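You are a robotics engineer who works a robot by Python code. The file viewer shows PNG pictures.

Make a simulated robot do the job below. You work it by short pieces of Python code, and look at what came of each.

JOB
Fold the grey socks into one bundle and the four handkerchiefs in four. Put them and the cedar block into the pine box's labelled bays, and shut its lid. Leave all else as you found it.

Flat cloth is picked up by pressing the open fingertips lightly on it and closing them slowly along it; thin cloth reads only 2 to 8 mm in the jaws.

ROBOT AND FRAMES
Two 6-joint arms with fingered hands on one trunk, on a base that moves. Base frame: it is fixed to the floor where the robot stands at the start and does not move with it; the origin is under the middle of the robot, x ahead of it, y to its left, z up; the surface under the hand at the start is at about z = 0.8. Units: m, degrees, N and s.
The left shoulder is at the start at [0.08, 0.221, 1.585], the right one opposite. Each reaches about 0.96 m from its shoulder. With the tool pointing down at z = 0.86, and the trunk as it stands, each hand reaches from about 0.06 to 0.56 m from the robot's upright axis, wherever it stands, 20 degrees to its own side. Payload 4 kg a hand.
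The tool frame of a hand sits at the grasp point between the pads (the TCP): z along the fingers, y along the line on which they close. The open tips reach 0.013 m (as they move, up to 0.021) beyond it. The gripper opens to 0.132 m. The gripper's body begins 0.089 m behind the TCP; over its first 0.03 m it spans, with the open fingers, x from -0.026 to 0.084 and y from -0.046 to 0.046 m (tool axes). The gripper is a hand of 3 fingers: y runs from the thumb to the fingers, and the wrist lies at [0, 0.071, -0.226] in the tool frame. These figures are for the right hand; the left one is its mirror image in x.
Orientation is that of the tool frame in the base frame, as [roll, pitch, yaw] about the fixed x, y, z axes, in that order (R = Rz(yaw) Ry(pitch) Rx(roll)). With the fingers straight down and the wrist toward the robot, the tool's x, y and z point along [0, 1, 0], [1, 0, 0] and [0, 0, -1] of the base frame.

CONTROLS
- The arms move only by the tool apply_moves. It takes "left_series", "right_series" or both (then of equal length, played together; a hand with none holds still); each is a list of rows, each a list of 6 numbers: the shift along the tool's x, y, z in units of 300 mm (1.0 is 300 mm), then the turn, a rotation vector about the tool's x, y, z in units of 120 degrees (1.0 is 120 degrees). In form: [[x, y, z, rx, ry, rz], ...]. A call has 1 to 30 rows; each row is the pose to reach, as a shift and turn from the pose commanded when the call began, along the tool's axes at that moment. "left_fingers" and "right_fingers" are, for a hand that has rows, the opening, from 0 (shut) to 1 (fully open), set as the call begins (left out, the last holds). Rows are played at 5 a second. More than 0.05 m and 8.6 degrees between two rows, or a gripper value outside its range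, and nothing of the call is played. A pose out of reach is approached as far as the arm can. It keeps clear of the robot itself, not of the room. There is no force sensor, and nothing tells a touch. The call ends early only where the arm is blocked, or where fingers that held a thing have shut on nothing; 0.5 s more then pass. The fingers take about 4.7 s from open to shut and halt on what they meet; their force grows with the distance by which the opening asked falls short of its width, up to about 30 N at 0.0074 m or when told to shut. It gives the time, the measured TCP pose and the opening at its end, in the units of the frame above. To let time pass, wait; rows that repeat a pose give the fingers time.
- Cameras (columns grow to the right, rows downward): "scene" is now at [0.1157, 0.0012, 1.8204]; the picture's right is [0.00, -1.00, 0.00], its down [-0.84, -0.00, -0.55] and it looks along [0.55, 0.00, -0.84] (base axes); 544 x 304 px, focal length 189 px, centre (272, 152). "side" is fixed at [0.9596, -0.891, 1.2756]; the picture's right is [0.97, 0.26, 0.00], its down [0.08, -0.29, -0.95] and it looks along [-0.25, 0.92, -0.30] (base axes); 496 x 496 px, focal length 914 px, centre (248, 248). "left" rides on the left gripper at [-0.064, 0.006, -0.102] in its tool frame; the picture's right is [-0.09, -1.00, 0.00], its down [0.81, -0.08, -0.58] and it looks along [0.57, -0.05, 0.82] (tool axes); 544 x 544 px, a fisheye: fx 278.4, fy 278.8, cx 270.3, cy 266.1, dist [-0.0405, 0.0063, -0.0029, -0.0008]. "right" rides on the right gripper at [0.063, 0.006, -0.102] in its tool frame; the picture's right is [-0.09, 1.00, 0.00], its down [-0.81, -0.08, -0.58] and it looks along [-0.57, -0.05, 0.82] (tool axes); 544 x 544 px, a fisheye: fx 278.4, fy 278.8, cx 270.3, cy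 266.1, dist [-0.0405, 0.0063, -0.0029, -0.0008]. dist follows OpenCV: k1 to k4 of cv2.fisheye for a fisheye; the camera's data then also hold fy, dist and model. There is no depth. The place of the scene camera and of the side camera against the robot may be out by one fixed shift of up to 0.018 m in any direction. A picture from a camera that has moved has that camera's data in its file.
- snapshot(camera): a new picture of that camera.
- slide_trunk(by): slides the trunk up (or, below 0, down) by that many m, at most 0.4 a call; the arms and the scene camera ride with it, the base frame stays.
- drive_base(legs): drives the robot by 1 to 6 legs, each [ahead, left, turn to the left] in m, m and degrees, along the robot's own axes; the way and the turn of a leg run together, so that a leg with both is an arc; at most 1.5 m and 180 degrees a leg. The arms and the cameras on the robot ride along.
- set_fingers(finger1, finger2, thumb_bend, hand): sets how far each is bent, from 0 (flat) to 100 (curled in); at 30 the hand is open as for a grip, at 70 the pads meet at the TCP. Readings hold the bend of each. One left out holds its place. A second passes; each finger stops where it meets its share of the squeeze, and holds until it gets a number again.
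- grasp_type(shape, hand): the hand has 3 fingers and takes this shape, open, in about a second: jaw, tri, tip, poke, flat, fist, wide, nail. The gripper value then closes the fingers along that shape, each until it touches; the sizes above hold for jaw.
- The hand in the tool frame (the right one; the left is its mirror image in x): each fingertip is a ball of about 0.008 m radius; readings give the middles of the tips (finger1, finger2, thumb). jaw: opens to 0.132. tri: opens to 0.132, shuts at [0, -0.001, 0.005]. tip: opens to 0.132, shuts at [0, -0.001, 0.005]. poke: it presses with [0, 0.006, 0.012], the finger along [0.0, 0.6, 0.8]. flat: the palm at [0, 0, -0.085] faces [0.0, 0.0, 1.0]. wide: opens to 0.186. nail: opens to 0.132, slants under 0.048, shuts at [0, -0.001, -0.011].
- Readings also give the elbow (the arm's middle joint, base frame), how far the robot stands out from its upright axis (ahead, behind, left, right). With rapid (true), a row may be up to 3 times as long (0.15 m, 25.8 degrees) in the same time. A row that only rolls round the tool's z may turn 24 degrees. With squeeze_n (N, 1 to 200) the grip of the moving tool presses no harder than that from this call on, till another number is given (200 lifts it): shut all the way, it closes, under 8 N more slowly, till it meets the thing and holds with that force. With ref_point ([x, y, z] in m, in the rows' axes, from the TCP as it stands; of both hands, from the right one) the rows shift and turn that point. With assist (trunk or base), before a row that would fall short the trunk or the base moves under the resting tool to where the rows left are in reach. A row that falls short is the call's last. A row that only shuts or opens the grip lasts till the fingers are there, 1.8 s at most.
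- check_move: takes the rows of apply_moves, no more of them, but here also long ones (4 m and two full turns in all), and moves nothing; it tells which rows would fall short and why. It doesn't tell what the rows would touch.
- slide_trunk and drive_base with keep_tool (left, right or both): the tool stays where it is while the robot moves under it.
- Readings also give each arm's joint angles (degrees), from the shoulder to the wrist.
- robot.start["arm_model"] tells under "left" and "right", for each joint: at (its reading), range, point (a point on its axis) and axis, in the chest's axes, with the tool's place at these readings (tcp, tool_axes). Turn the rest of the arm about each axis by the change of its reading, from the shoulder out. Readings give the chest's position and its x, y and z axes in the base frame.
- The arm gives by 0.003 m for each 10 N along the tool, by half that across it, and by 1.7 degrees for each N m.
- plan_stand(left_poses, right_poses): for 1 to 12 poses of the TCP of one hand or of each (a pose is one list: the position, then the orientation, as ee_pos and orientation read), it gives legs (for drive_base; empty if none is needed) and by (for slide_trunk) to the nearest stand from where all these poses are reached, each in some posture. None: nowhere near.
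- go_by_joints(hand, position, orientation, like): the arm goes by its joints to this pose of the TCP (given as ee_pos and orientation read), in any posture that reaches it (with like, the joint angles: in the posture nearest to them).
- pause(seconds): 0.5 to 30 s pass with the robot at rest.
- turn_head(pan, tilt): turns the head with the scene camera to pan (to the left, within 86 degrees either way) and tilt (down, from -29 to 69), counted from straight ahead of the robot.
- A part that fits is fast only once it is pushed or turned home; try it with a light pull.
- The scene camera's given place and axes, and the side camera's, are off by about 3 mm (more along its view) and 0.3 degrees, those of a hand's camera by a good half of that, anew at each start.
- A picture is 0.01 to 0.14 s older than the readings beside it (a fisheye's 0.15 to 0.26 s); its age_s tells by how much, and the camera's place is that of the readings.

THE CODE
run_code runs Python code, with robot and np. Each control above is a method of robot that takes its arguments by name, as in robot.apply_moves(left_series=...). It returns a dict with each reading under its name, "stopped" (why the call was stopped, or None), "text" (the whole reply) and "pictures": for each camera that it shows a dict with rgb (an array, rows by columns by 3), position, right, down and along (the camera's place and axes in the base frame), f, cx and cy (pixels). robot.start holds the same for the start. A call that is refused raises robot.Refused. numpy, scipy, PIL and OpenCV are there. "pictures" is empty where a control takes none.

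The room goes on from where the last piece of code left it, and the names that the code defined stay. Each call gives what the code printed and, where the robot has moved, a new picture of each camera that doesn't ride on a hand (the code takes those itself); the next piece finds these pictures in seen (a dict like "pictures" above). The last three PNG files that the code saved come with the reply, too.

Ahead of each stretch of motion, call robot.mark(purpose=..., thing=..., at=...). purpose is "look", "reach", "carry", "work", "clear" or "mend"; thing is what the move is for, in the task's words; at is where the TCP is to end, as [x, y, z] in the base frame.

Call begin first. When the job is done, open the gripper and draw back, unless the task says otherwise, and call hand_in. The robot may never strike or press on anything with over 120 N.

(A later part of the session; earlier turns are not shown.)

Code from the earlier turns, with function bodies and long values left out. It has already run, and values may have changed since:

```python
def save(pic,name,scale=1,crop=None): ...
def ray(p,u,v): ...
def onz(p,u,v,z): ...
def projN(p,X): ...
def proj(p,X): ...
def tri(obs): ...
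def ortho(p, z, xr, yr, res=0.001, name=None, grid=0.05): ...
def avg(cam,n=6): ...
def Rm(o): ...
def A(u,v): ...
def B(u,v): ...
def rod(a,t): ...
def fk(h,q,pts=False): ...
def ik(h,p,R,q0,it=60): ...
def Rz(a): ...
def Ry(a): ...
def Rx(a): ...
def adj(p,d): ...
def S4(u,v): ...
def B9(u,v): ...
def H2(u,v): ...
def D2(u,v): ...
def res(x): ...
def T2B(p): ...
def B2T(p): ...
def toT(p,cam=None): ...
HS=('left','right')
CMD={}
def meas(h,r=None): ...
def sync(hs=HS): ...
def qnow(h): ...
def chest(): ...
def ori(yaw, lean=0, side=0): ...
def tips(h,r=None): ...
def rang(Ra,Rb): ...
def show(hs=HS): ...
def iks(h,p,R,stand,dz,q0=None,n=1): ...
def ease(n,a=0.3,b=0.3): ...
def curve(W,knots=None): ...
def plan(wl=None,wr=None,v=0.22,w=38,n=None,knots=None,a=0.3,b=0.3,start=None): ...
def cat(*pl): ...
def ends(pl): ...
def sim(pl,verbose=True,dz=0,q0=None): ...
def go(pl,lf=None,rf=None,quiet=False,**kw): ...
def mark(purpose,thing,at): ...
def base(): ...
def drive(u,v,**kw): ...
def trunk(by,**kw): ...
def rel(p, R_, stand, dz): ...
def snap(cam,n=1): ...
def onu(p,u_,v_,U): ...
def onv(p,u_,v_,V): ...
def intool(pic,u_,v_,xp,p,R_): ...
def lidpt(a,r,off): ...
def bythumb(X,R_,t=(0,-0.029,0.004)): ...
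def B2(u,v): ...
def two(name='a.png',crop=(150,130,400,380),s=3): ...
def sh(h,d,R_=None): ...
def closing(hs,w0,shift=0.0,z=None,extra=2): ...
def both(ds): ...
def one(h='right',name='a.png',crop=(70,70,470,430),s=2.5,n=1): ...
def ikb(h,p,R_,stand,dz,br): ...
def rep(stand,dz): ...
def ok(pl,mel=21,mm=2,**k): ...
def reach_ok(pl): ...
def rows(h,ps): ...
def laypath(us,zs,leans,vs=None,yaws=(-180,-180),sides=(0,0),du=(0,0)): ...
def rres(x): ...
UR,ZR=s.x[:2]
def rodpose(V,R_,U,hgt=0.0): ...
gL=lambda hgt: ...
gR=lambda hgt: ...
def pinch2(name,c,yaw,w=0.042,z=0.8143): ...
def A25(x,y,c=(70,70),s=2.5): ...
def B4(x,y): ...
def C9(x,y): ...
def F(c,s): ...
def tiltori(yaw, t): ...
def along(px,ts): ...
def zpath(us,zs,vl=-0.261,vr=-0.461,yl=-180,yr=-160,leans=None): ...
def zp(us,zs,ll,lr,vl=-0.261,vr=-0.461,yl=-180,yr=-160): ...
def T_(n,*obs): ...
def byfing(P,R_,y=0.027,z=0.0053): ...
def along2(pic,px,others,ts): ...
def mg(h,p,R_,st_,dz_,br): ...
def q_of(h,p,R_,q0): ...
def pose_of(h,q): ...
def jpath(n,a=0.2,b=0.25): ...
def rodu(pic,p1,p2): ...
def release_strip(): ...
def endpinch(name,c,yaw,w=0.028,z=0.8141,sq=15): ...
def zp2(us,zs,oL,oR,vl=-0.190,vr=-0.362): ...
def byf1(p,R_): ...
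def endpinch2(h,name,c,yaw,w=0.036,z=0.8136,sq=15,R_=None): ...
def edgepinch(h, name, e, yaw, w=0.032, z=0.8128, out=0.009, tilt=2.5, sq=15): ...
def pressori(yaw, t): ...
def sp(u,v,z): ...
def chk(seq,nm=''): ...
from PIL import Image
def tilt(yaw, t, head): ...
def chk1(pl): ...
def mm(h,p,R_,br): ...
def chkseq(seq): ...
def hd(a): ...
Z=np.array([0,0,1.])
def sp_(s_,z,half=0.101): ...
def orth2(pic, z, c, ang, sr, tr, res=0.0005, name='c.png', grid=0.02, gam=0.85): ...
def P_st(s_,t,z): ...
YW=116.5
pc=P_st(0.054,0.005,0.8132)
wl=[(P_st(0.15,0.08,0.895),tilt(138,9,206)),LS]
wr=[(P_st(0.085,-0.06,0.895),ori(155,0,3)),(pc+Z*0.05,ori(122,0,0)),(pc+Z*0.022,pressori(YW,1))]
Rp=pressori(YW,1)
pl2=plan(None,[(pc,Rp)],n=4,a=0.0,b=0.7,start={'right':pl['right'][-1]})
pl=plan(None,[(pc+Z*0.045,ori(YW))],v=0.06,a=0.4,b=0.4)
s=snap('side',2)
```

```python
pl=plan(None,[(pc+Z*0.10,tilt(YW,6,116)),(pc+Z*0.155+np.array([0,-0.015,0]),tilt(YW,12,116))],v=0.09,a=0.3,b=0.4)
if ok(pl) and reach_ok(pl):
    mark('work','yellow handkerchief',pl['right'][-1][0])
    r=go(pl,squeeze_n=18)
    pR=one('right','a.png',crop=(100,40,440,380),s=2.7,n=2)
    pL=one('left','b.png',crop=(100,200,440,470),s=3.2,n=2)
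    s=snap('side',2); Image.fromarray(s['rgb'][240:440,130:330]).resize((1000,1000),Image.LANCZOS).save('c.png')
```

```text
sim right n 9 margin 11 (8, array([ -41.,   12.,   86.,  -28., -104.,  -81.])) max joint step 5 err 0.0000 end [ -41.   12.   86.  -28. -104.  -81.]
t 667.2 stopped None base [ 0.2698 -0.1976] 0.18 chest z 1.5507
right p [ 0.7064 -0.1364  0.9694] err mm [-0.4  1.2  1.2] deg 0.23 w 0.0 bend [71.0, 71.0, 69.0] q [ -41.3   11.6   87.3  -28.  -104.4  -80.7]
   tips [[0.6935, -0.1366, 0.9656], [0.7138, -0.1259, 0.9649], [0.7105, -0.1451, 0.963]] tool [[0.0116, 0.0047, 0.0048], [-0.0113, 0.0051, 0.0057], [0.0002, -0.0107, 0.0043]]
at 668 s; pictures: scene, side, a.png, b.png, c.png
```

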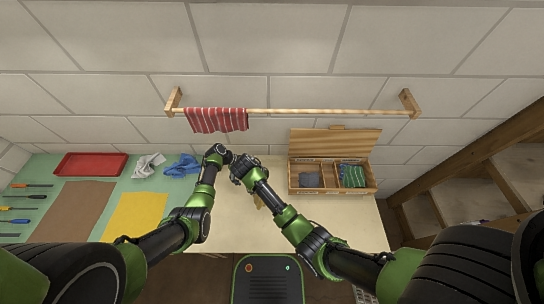

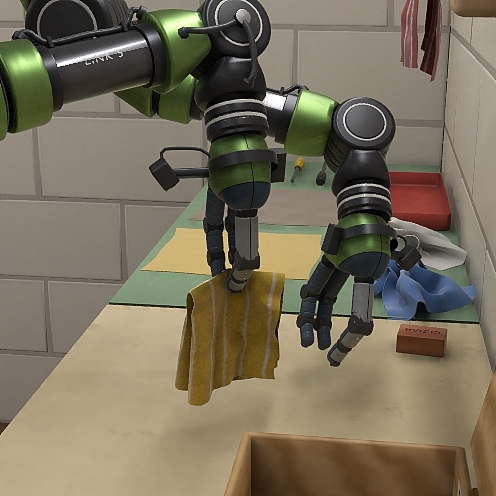

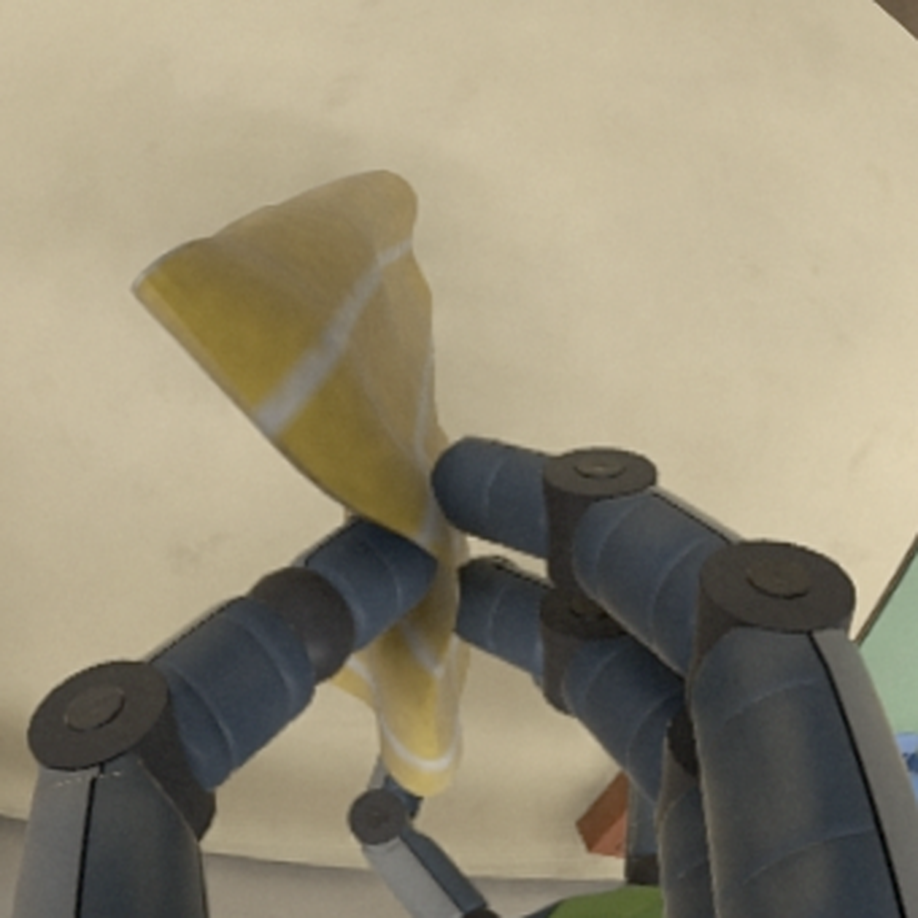

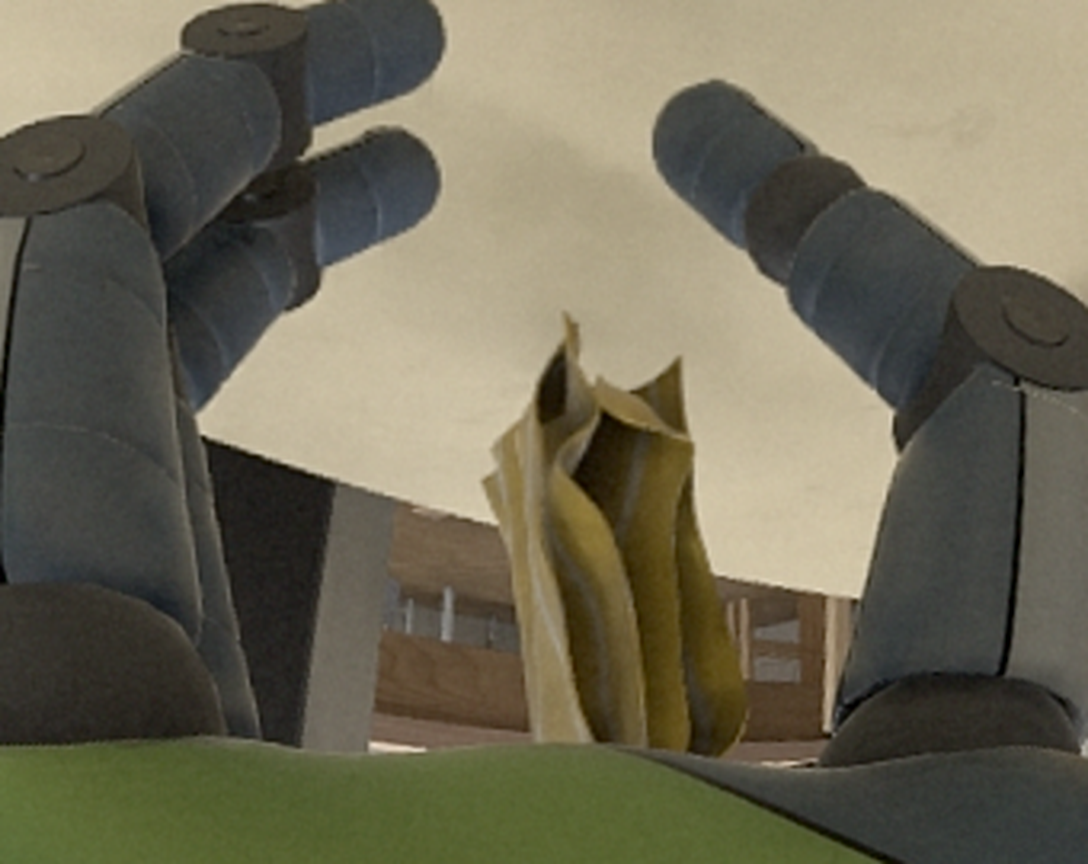

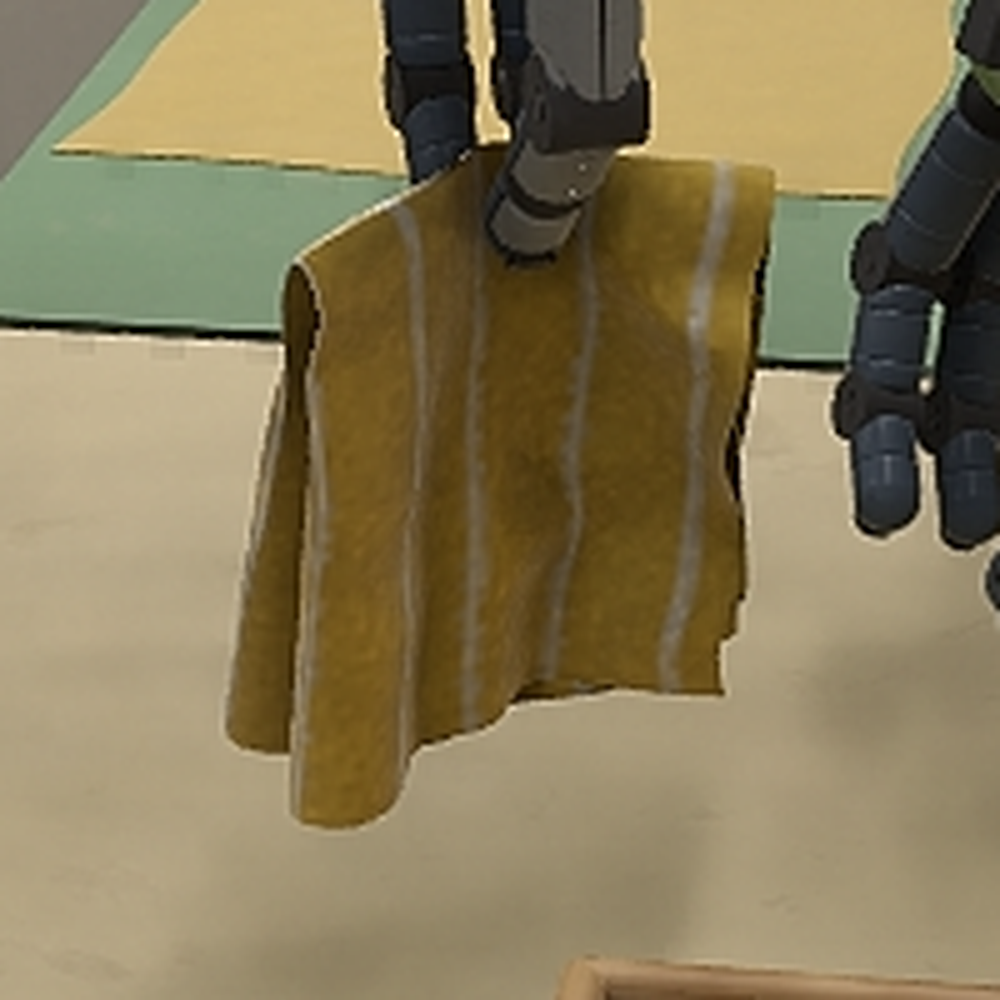

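```python
s2=snap('scene',10); ortho(s2,0.845,(0.70,0.98),(-0.80,-0.45),0.00035,'c.png')
for px in ((197,404),(274,378),(183,390)): print(onv(s,*px,{197:-0.175,274:-0.125,183:-0.14}[px[0]]).round(3))
wr=[((0.73,-0.225,1.015),ori(108,12,10)),((0.795,-0.35,1.028),ori(97,14,4)),((0.835,-0.47,1.003),ori(90,9,0)),((0.84,-0.54,0.978),ori(90,6,0))]
pl=plan(None,wr,v=0.2,w=30,a=0.3,b=0.35)
print(ok(pl),chk1(pl))
```

```text
[ 0.673 -0.175  0.843]
[ 0.746 -0.125  0.853]
[ 0.651 -0.14   0.84 ]
sim right n 16 margin 11 (1, array([ -40.,    9.,   93.,  -31., -104.,  -79.])) max joint step 6 err 0.0001 end [  6.  14.  84. -39. -87. -96.]
True (True, 'every row is in reach right fingertips at the last pose, as now bent (base frame): [[0.885, -0.433, 0.972], [0.909, -0.43, 0.974], [0.899, -0.448, 0.975]]')
at 668 s; pictures: scene, side, c.png
```

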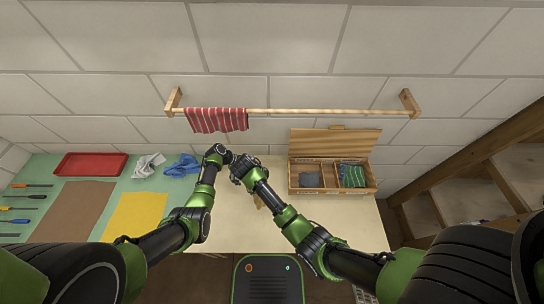

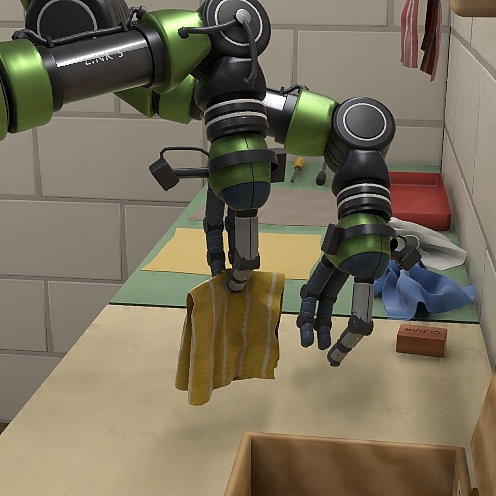

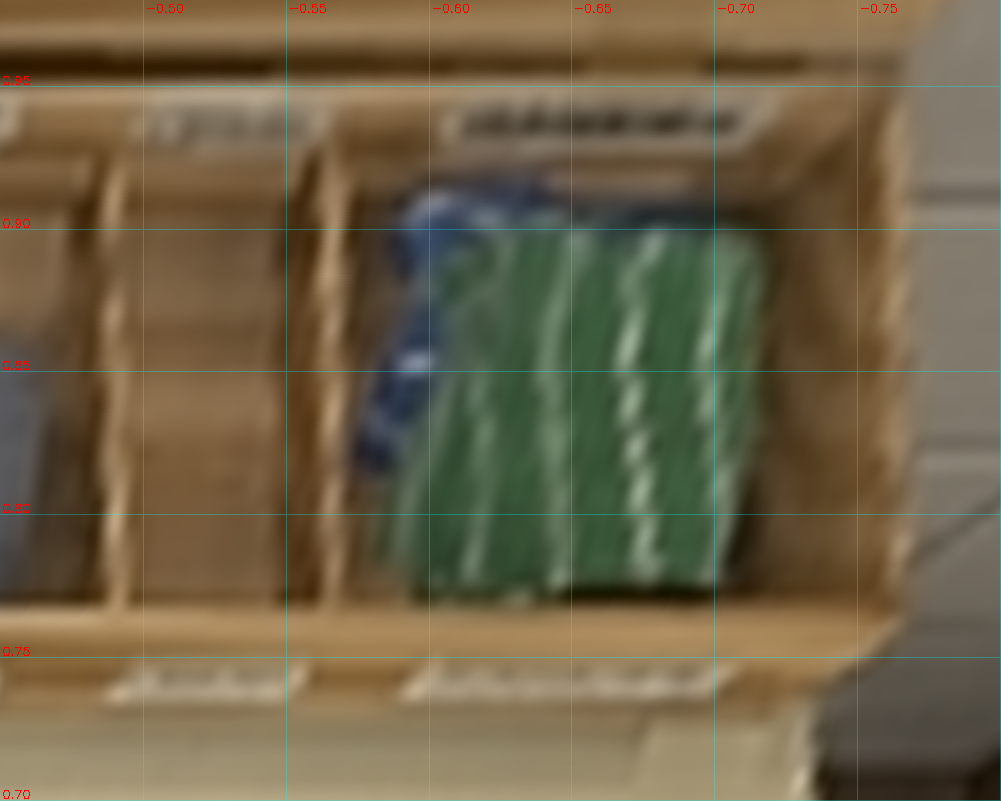

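```python
wr=[((0.73,-0.225,1.02),ori(108,13,10)),((0.795,-0.35,1.032),ori(97,14,4)),((0.835,-0.46,1.01),ori(90,9,0)),((0.84,-0.535,0.985),ori(90,5,0))]
pl=plan(None,wr,v=0.18,w=30,a=0.3,b=0.45)
if ok(pl) and reach_ok(pl):
    mark('carry','yellow handkerchief',(0.84,-0.70,0.872))
    r=go(pl)
    pR=one('right','a.png',crop=(60,20,480,440),s=2.2,n=2)
    s=snap('side',2); Image.fromarray(s['rgb']).resize((992,992),Image.LANCZOS).save('b.png')
    s2=snap('scene',6); Image.fromarray(s2['rgb'][130:220,280:400]).resize((1080,810),Image.LANCZOS).save('c.png')
```

```text
sim right n 19 margin 11 (1, array([ -41.,    9.,   91.,  -30., -104.,  -80.])) max joint step 5 err 0.0000 end [  6.  14.  84. -39. -89. -96.]
t 672.5 stopped None base [ 0.2698 -0.1976] 0.18 chest z 1.5507
right p [ 0.84   -0.5345  0.985 ] err mm [-0.   0.5 -0. ] deg 0.31 w 0.0 bend [71.0, 71.0, 69.0] q [  5.5  13.5  85.6 -39.3 -89.3 -96.5]
   tips [[0.8289, -0.5298, 0.9791], [0.8518, -0.5294, 0.9804], [0.8402, -0.5452, 0.9807]] tool [[0.0116, 0.0047, 0.0048], [-0.0113, 0.0051, 0.0057], [0.0002, -0.0107, 0.0043]]
at 673 s; pictures: scene, side, a.png, b.png, c.png
```

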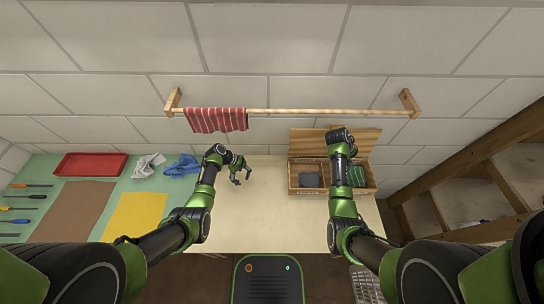

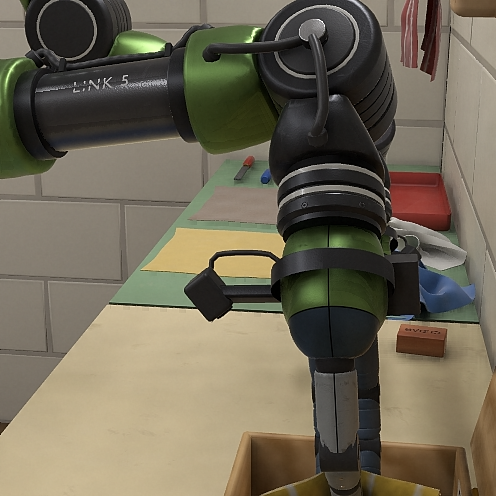

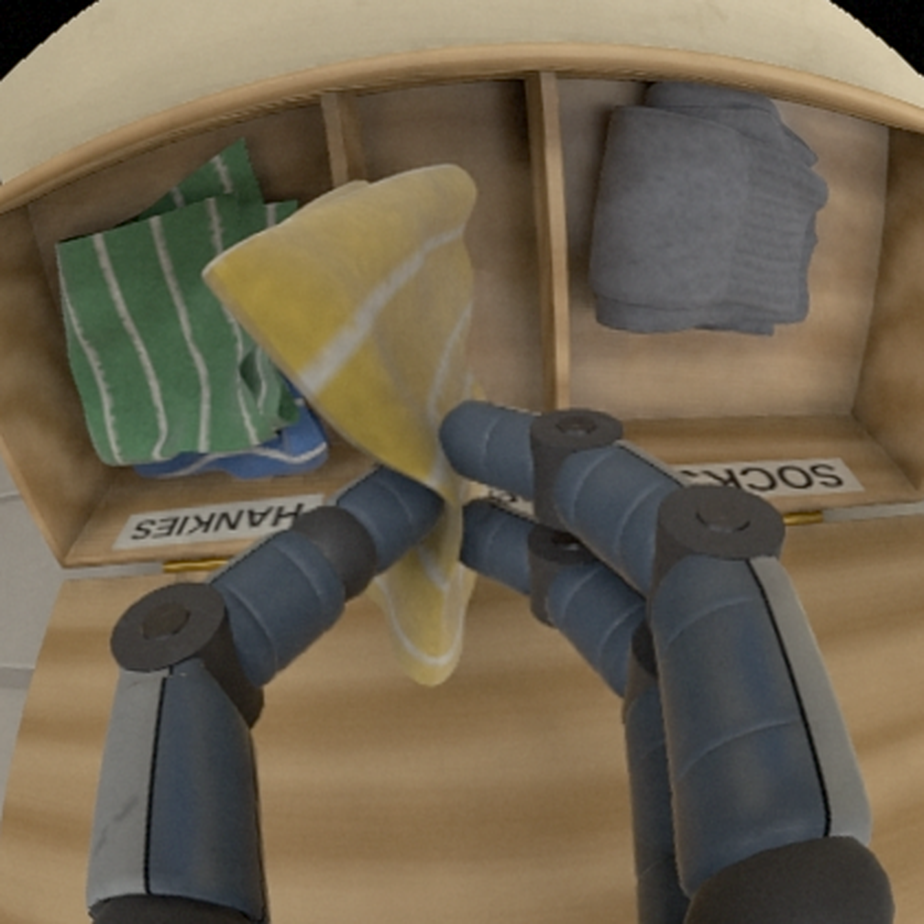

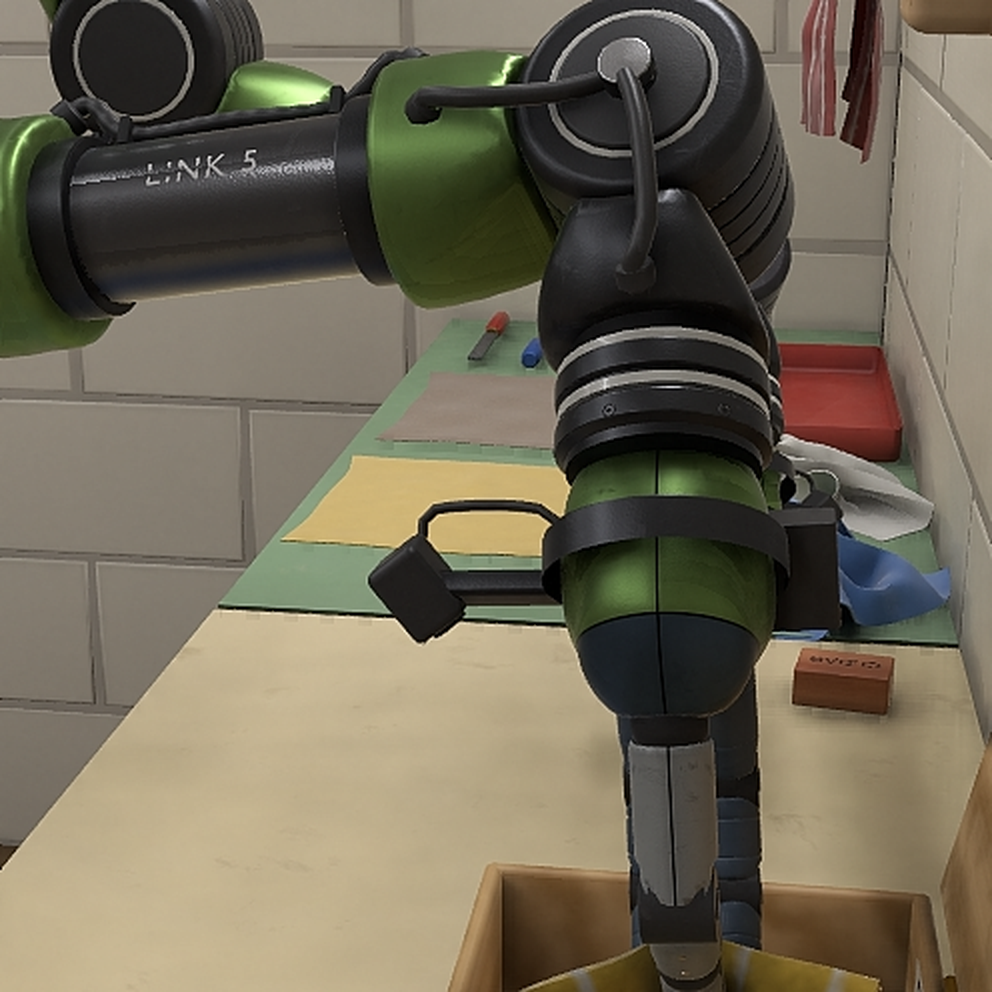

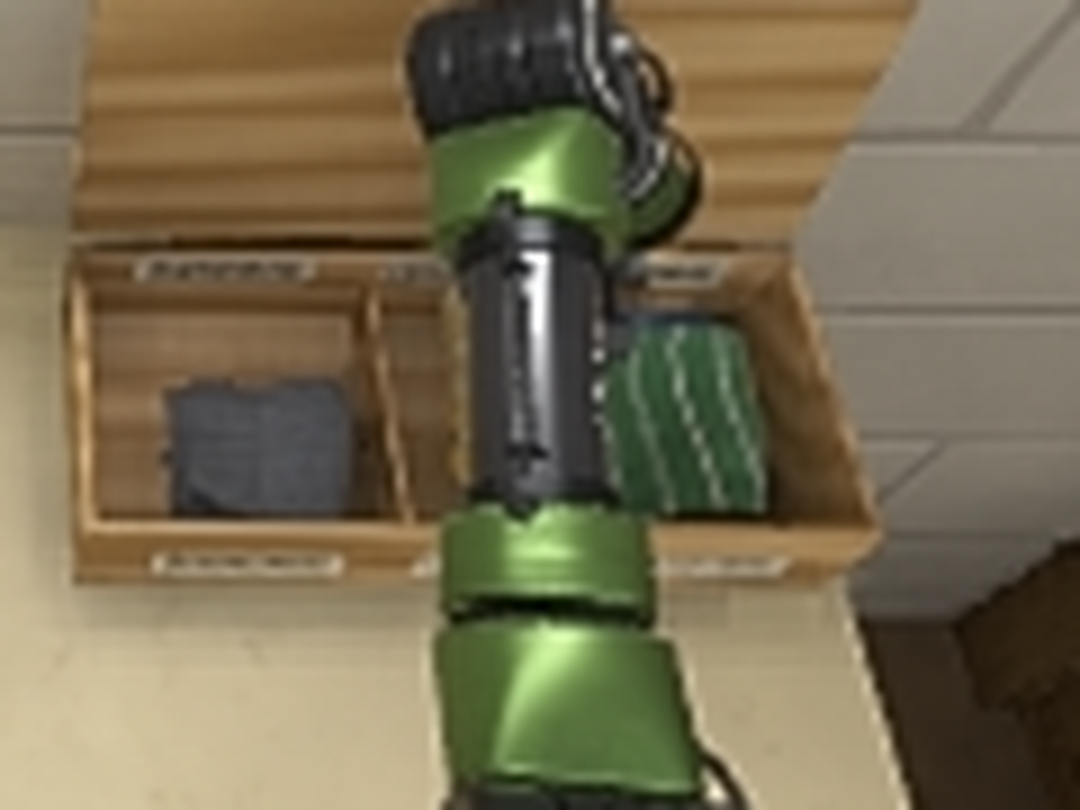

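```python
wr=[((0.84,-0.555,0.964),ori(86,4,-2)),((0.84,-0.60,0.942),ori(82,3,-5)),((0.84,-0.645,0.914),ori(80,2,-8)),((0.84,-0.682,0.888),ori(80,2,-11)),((0.84,-0.70,0.872),ori(80,2,-12))]
pl=plan(None,wr,v=0.10,w=30,a=0.25,b=0.35)
if ok(pl) and reach_ok(pl):
    mark('carry','yellow handkerchief',wr[-1][0])
    r=go(pl)
    pR=one('right','a.png',crop=(40,20,520,460),s=2.0,n=2)
    s2=snap('scene',6); Image.fromarray(s2['rgb'][130:220,280:400]).resize((1080,810),Image.LANCZOS).save('c.png')
```

```text
sim right n 14 margin 26 (0, array([  6.,  15.,  83., -40., -89., -96.])) max joint step 5 err 0.0001 end [ 18.  30.  37. -56. -67. -74.]
t 675.8 stopped None base [ 0.2698 -0.1976] 0.18 chest z 1.5507
right p [ 0.8403 -0.6988  0.872 ] err mm [ 0.3  1.2 -0. ] deg 0.23 w 0.0 bend [71.0, 71.0, 69.0] q [ 18.6  28.7  40.1 -55.7 -67.5 -74.9]
   tips [[0.8298, -0.6933, 0.8656], [0.8525, -0.6968, 0.8662], [0.8384, -0.71, 0.8699]] tool [[0.0116, 0.0047, 0.0048], [-0.0113, 0.0051, 0.0057], [0.0002, -0.0107, 0.0043]]
at 676 s; pictures: scene, side, a.png, c.png
```

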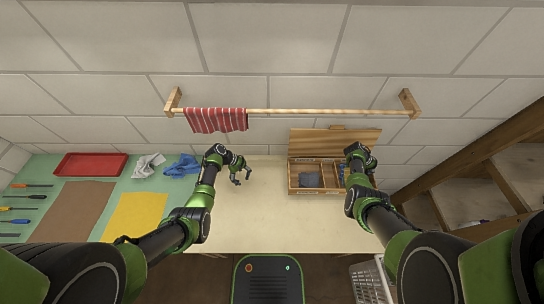

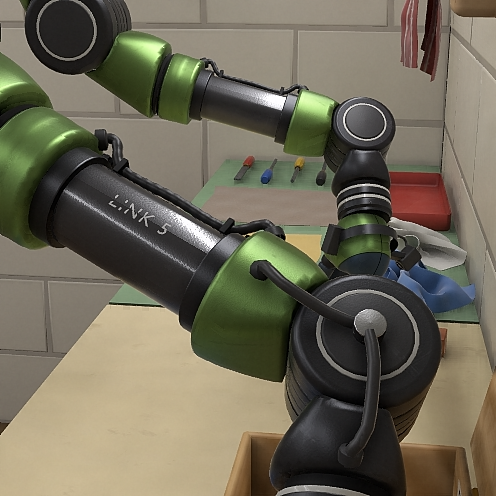

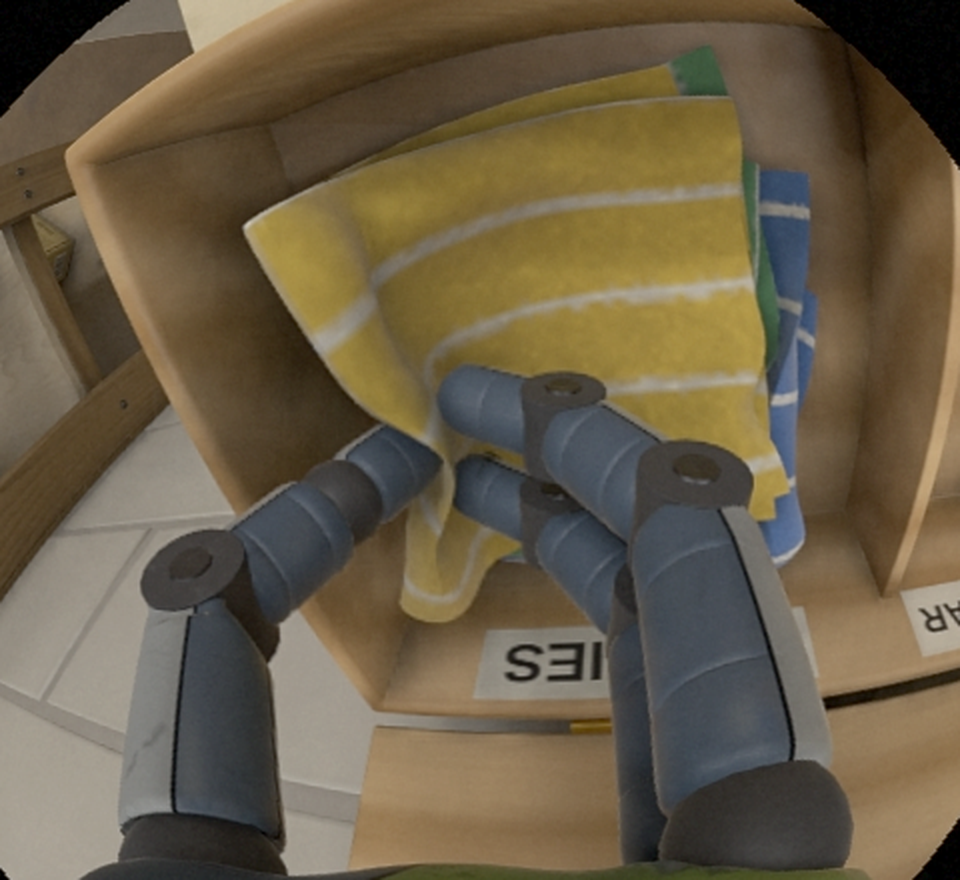

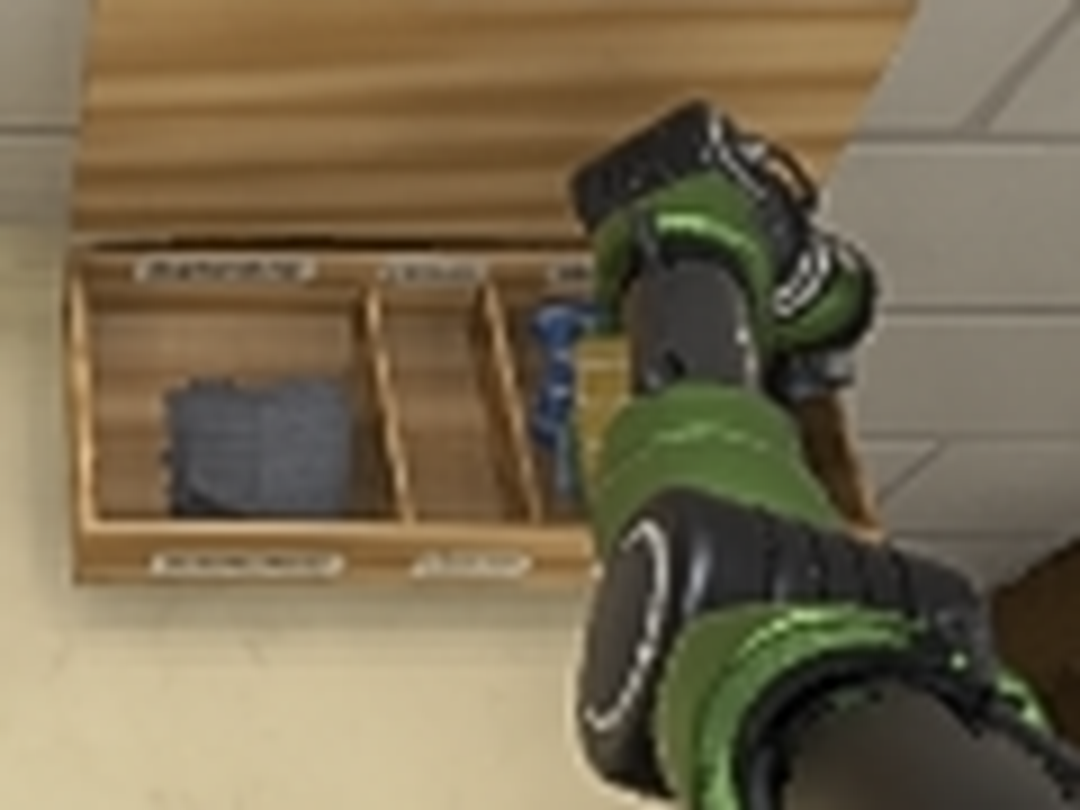

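```python
pq,Rq=CMD['right']
prof=[(0.002,-0.003),(0.004,-0.005),(0.005,-0.005),(0.005,-0.004),(0.003,0.001),(-0.003,0.011),(-0.011,0.025),(-0.014,0.045),(-0.008,0.07),(0.006,0.092),(0.02,0.105),(0.026,0.11)]
pl={'right':[(pq+np.array([0,dv,dzz]),Rq) for dv,dzz in prof]}
if ok(pl) and reach_ok(pl):
    mark('clear','yellow handkerchief',pl['right'][-1][0])
    r=go(pl,rf=0.022)
    pR=one('right','a.png',crop=(100,20,440,340),s=2.8,n=3)
    ortho(pR,0.85,(0.72,0.96),(-0.78,-0.54),0.00027,'b.png',0.02)
```

```text
sim right n 12 margin 31 (11, array([ 16.,  21.,  71., -51., -84., -92.])) max joint step 7 err 0.0000 end [ 16.  21.  71. -51. -84. -92.]
t 678.7 stopped None base [ 0.2698 -0.1976] 0.18 chest z 1.5507
right p [ 0.8397 -0.6729  0.9819] err mm [-0.3  1.1 -0.1] deg 0.21 w 0.0238 bend [63.0, 63.0, 63.0] q [ 15.8  20.5  72.2 -50.8 -84.  -92.9]
   tips [[0.831, -0.6546, 0.9715], [0.8555, -0.6582, 0.9732], [0.8366, -0.6928, 0.9812]] tool [[0.0122, 0.0182, 0.0061], [-0.0126, 0.0187, 0.0061], [-0.0001, -0.0196, 0.0046]]
at 679 s; pictures: scene, side, a.png, b.png
```

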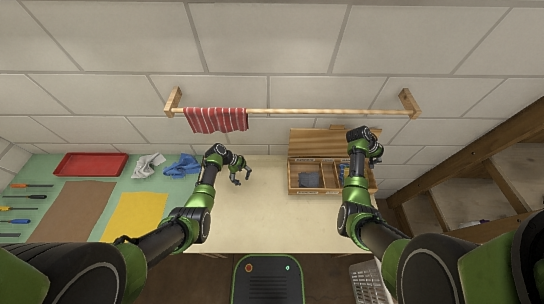

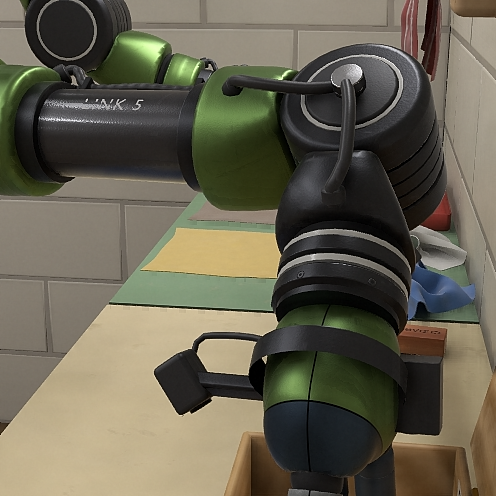

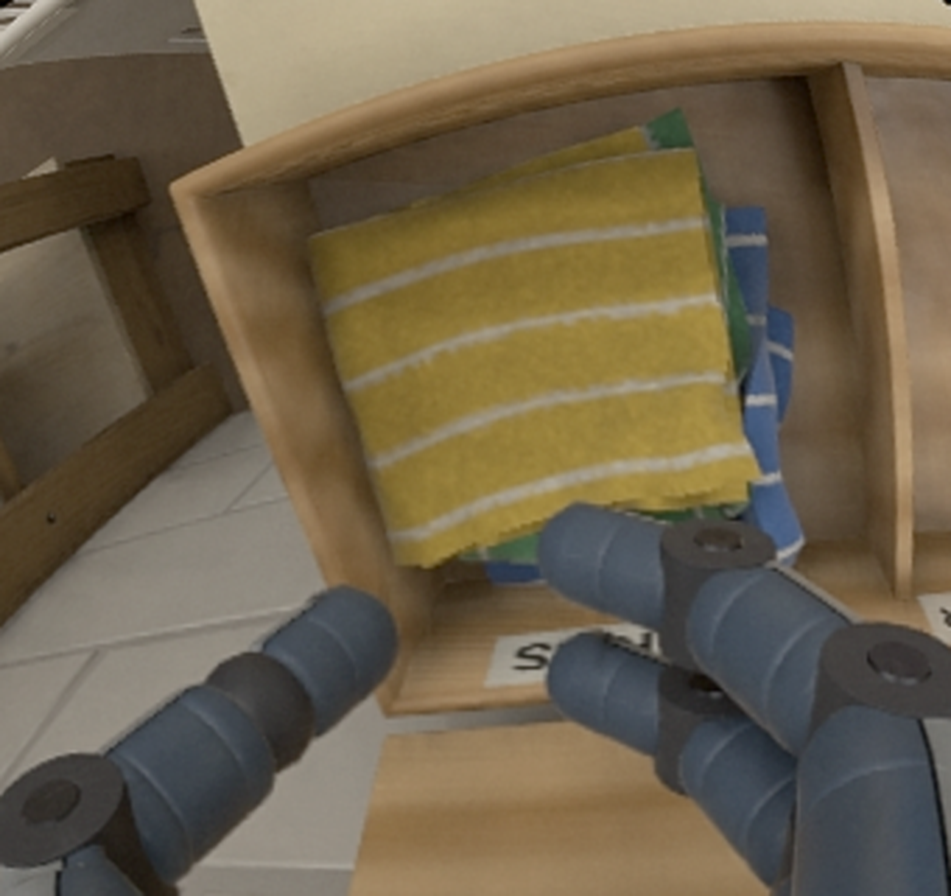

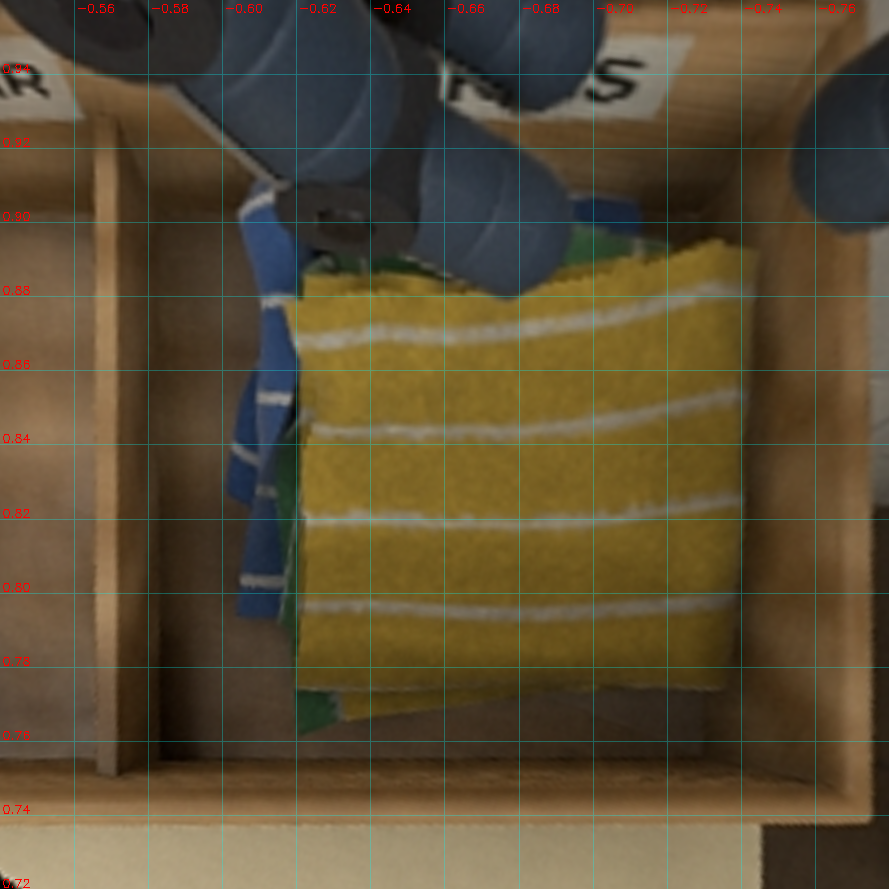

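```python
print(ZR)
s2=snap('scene',10); Image.fromarray(s2['rgb'][80:145,160:270]).resize((1100,650),Image.LANCZOS).save('c.png')
s=snap('side',3); Image.fromarray(s['rgb'][0:110,370:480]).resize((880,880),Image.LANCZOS).save('b.png')
for V in (0.115,0.083,0,-0.083,-0.115): print(V,((np.array(proj(s2,np.array([0.89,V,1.276])))-[160,80])*10).round())
```

```text
1.2761655569539319
0.115 [234. 290.]
0.083 [322. 291.]
0 [549. 294.]
-0.083 [776. 296.]
-0.115 [863. 297.]
at 679 s; pictures: c.png, b.png
```

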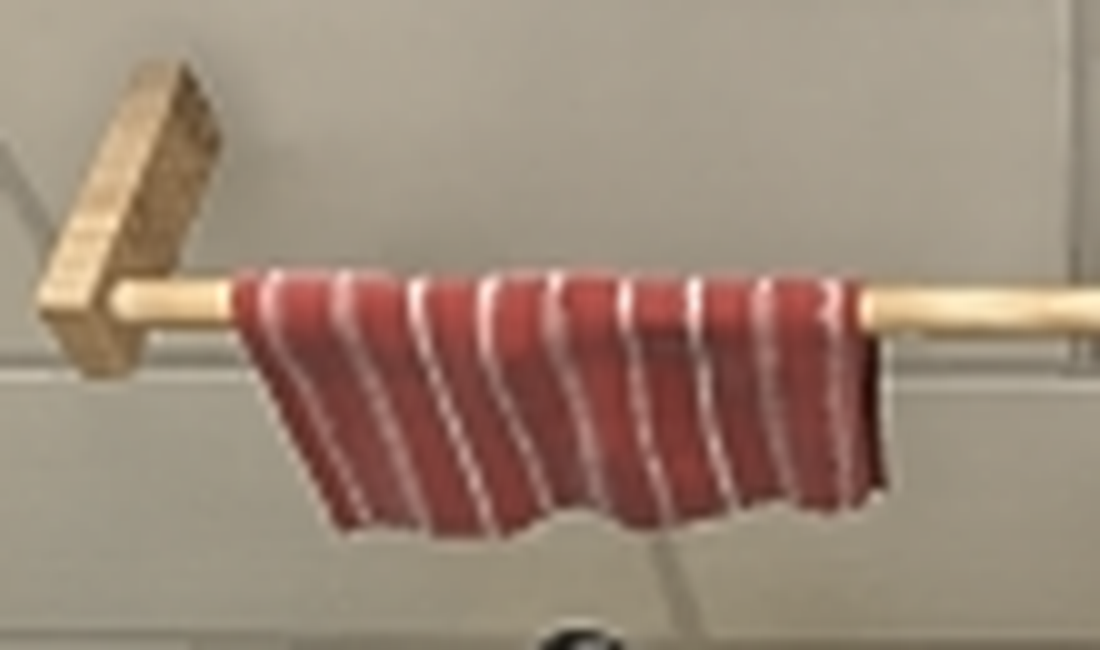

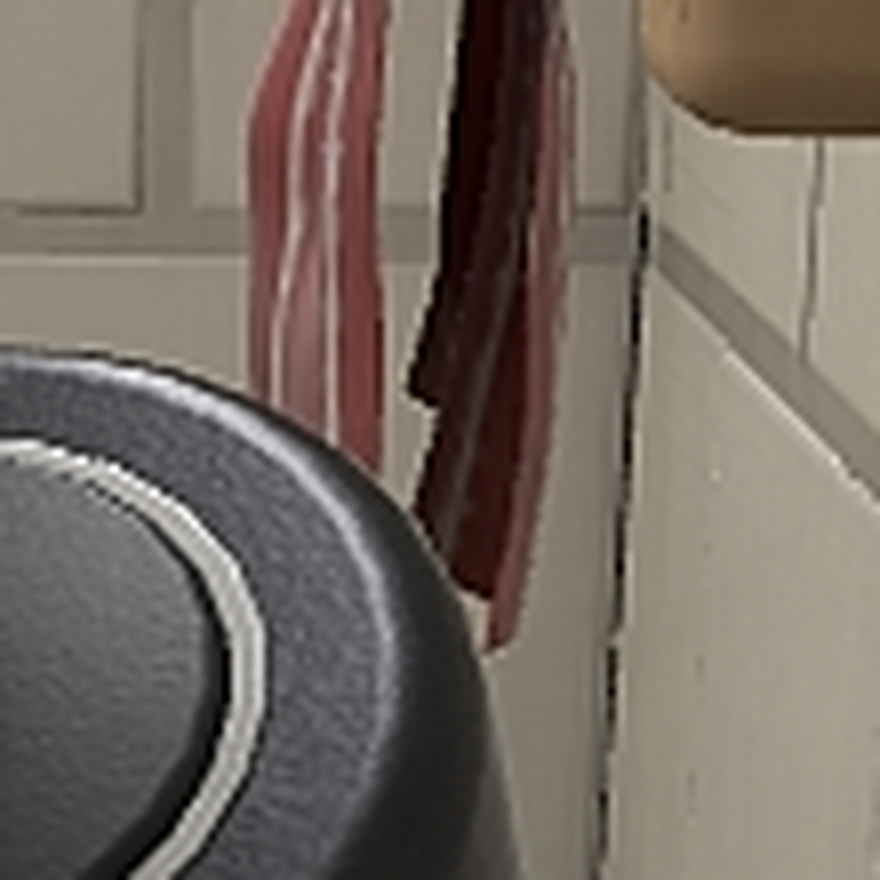

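```python
for o in ((176,14,0),(174,14,5),(174,14,10),(172,14,5),(172,14,8),(170,14,5),(176,14,12),(172,20,5),(172,10,5)):
    print(o,[mm('left',p_,ori(*o),1)[0] for p_ in ((0.889,0.083,1.28),(0.868,0.083,1.352),(0.83,0.083,1.398),(0.795,0.06,1.345))])
for o in ((180,14,0),(180,14,5),(176,14,0)):
    print(o,[mm('right',p_,ori(*o),-1) for p_ in ((0.889,-0.083,1.28),(0.868,-0.083,1.352),(0.83,-0.083,1.398),(0.795,-0.1,1.345))])
show()
```

```text
(176, 14, 0) [0, -2, -4, -4]
(174, 14, 5) [5, 3, 0, 2]
(174, 14, 10) [7, 7, 1, 5]
(172, 14, 5) [6, 5, 0, 3]
(172, 14, 8) [8, 7, 0, 4]
(170, 14, 5) [8, 6, 0, 4]
(176, 14, 12) [7, 7, 1, 6]
(172, 20, 5) [7, 5, 3, 4]
(172, 10, 5) [6, 4, -3, 0]
(180, 14, 0) [(20, [-39, 37, 95, -31, -86, -152]), (15, [-40, 43, 100, -32, -96, -157]), (11, [-43, 46, 106, -35, -104, -160]), (12, [-45, 36, 114, -36, -103, -159])]
(180, 14, 5) [(22, [-37, 36, 98, -27, -86, -150]), (18, [-39, 42, 103, -28, -95, -154]), (11, [-42, 45, 108, -31, -104, -157]), (13, [-43, 34, 117, -32, -102, -156])]
(176, 14, 0) [(23, [-39, 38, 94, -33, -88, -149]), (18, [-41, 43, 99, -34, -97, -154]), (11, [-44, 46, 105, -37, -104, -157]), (11, [-45, 36, 113, -38, -104, -156])]
t 678.7 stopped None base [ 0.2698 -0.1976] 0.18 chest z 1.5507
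left p [ 0.8008 -0.062   0.8655] err mm [-0.3  0.2  0.5] deg 0.48 w 0.0306 bend [61.0, 61.0, 61.0] q [  0.8  17.9  57.7  43.5 -72.9 113.9]
   tips [[0.7979, -0.0369, 0.8578], [0.7781, -0.0487, 0.8652], [0.8122, -0.0835, 0.8606]] tool [[-0.0123, 0.0229, 0.0048], [0.012, 0.0229, 0.0047], [-0.0003, -0.0245, 0.0044]]
right p [ 0.8397 -0.6729  0.9819] err mm [-0.3  1.1 -0.1] deg 0.21 w 0.0238 bend [63.0, 63.0, 63.0] q [ 15.8  20.5  72.2 -50.8 -84.  -92.9]
   tips [[0.831, -0.6546, 0.9715], [0.8555, -0.6582, 0.9732], [0.8366, -0.6928, 0.9812]] tool [[0.0122, 0.0182, 0.0061], [-0.0126, 0.0187, 0.0061], [-0.0001, -0.0196, 0.0046]]
at 679 s; pictures: none, as the robot has not moved
```

```python
RLr=ori(172,16,6); RRr=ori(180,14,0); VL,VR,U=0.083,-0.083,0.890
wl=[((0.775,0.0,0.97),ori(138,0,0)),((0.785,0.06,1.12),ori(158,12,5)),((0.795,0.08,1.26),ori(168,17,6)),((0.83,0.083,1.32),RLr),rodpose(VL,RLr,U,0.022)]
wr=[((0.79,-0.55,1.05),ori(105,10,-4)),((0.78,-0.34,1.16),ori(142,14,2)),((0.79,-0.15,1.275),ori(171,15,2)),((0.83,-0.09,1.322),RRr),rodpose(VR,RRr,U,0.022)]
pl=plan(wl,wr,v=0.24,w=40,a=0.2,b=0.4,knots=[0,0.21,0.45,0.70,0.87,1])
print(len(pl['left']))
for h in HS: print([tuple(np.round(p_[[0,2]],3)) for p_,R_ in pl[h]][8:])
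print(ok(pl),reach_ok(pl))
```

```text
29
[(np.float64(0.777), np.float64(1.027)), (np.float64(0.78), np.float64(1.056)), (np.float64(0.782), np.float64(1.084)), (np.float64(0.784), np.float64(1.112)), (np.float64(0.786), np.float64(1.138)), (np.float64(0.788), np.float64(1.165)), (np.float64(0.789), np.float64(1.191)), (np.float64(0.79), np.float64(1.217)), (np.float64(0.792), np.float64(1.24)), (np.float64(0.795), np.float64(1.26)), (np.float64(0.8), np.float64(1.28)), (np.float64(0.808), np.float64(1.3)), (np.float64(0.818), np.float64(1.314)), (np.float64(0.828), np.float64(1.32)), (np.float64(0.839), np.float64(1.319)), (np.float64(0.85), np.float64(1.317)), (np.float64(0.861), np.float64(1.314)), (np.float64(0.87), np.float64(1.309)), (np.float64(0.877), np.float64(1.305)), (np.float64(0.881), np.float64(1.303)), (np.float64(0.883), np.float64(1.301))]
[(np.float64(0.784), np.float64(1.09)), (np.float64(0.782), np.float64(1.111)), (np.float64(0.781), np.float64(1.133)), (np.float64(0.78), np.float64(1.154)), (np.float64(0.78), np.float64(1.174)), (np.float64(0.781), np.float64(1.196)), (np.float64(0.782), np.float64(1.218)), (np.float64(0.785), np.float64(1.239)), (np.float64(0.787), np.float64(1.259)), (np.float64(0.79), np.float64(1.275)), (np.float64(0.796), np.float64(1.291)), (np.float64(0.806), np.float64(1.306)), (np.float64(0.817), np.float64(1.317)), (np.float64(0.828), np.float64(1.322)), (np.float64(0.839), np.float64(1.321)), (np.float64(0.851), np.float64(1.318)), (np.float64(0.862), np.float64(1.314)), (np.float64(0.871), np.float64(1.31)), (np.float64(0.878), np.float64(1.306)), (np.float64(0.882), np.float64(1.303)), (np.float64(0.884), np.float64(1.302))]
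sim left n 29 margin 6 (21, array([   8.,   23.,  133.,    9., -101.,  166.])) max joint step 9 err 0.0001 end [  7.  25. 123.   7. -93. 165.]
sim right n 29 margin 16 (21, array([ -43.,   36.,  108.,  -34.,  -97., -156.])) max joint step 7 err 0.0001 end [ -39.   39.   97.  -31.  -89. -154.]
True True
at 679 s; pictures: scene, side
```

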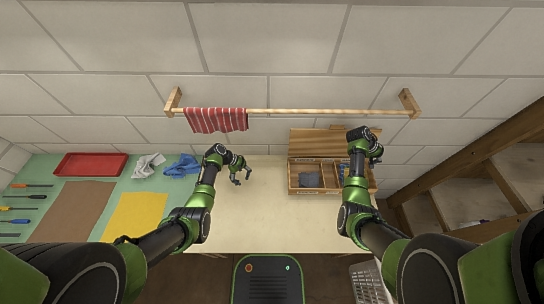

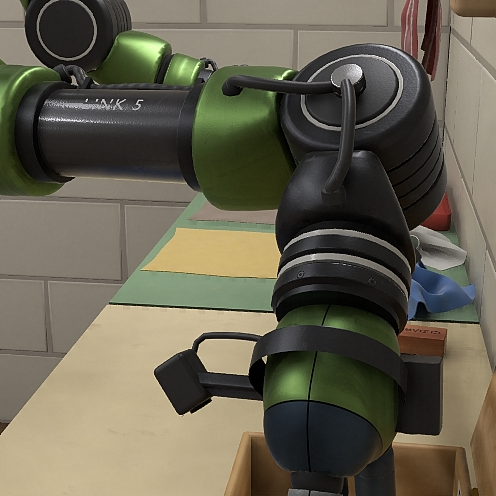

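```python
mark('reach','red handkerchief',wl[-1][0])
r=go(pl,lf=0.036,rf=0.036)
two('a.png',crop=(120,100,420,420),s=2.2)
pL=snap('left',3); pR=snap('right',3)
for pic,V in ((pL,VL),(pR,VR)):
    print([((np.array(proj(pic,np.array([0.89,V+d,ZR])))-[120,100])*2.2).round() for d in (-0.032,0,0.032)])
```

```text
t 685.9 stopped None base [ 0.2698 -0.1976] 0.18 chest z 1.5507
left p [0.8807 0.0792 1.3034] err mm [-2.  -1.1  1.9] deg 0.31 w 0.0359 bend [59.0, 59.0, 59.0] q [  6.3  25.  124.5   6.9 -94.  165.5]
   tips [[0.8591, 0.0961, 1.294], [0.8561, 0.072, 1.2906], [0.9066, 0.0751, 1.3062]] tool [[-0.0122, 0.0259, 0.0047], [0.0123, 0.0255, 0.0046], [0.0002, -0.026, 0.0041]]
right p [ 0.8826 -0.0826  1.3033] err mm [-1.   0.4  1.4] deg 0.20 w 0.0372 bend [59.0, 59.0, 59.0] q [ -39.5   38.7   98.4  -30.9  -90.  -154.1]
   tips [[0.8593, -0.0942, 1.2922], [0.8589, -0.0705, 1.2923], [0.9098, -0.0829, 1.307]] tool [[0.0117, 0.0253, 0.0051], [-0.012, 0.0257, 0.005], [0.0003, -0.0273, 0.003]]
[array([348., 380.]), array([339., 263.]), array([328., 130.])]
[array([315., 135.]), array([329., 266.]), array([340., 376.])]
at 686 s; pictures: scene, side, a.png
```

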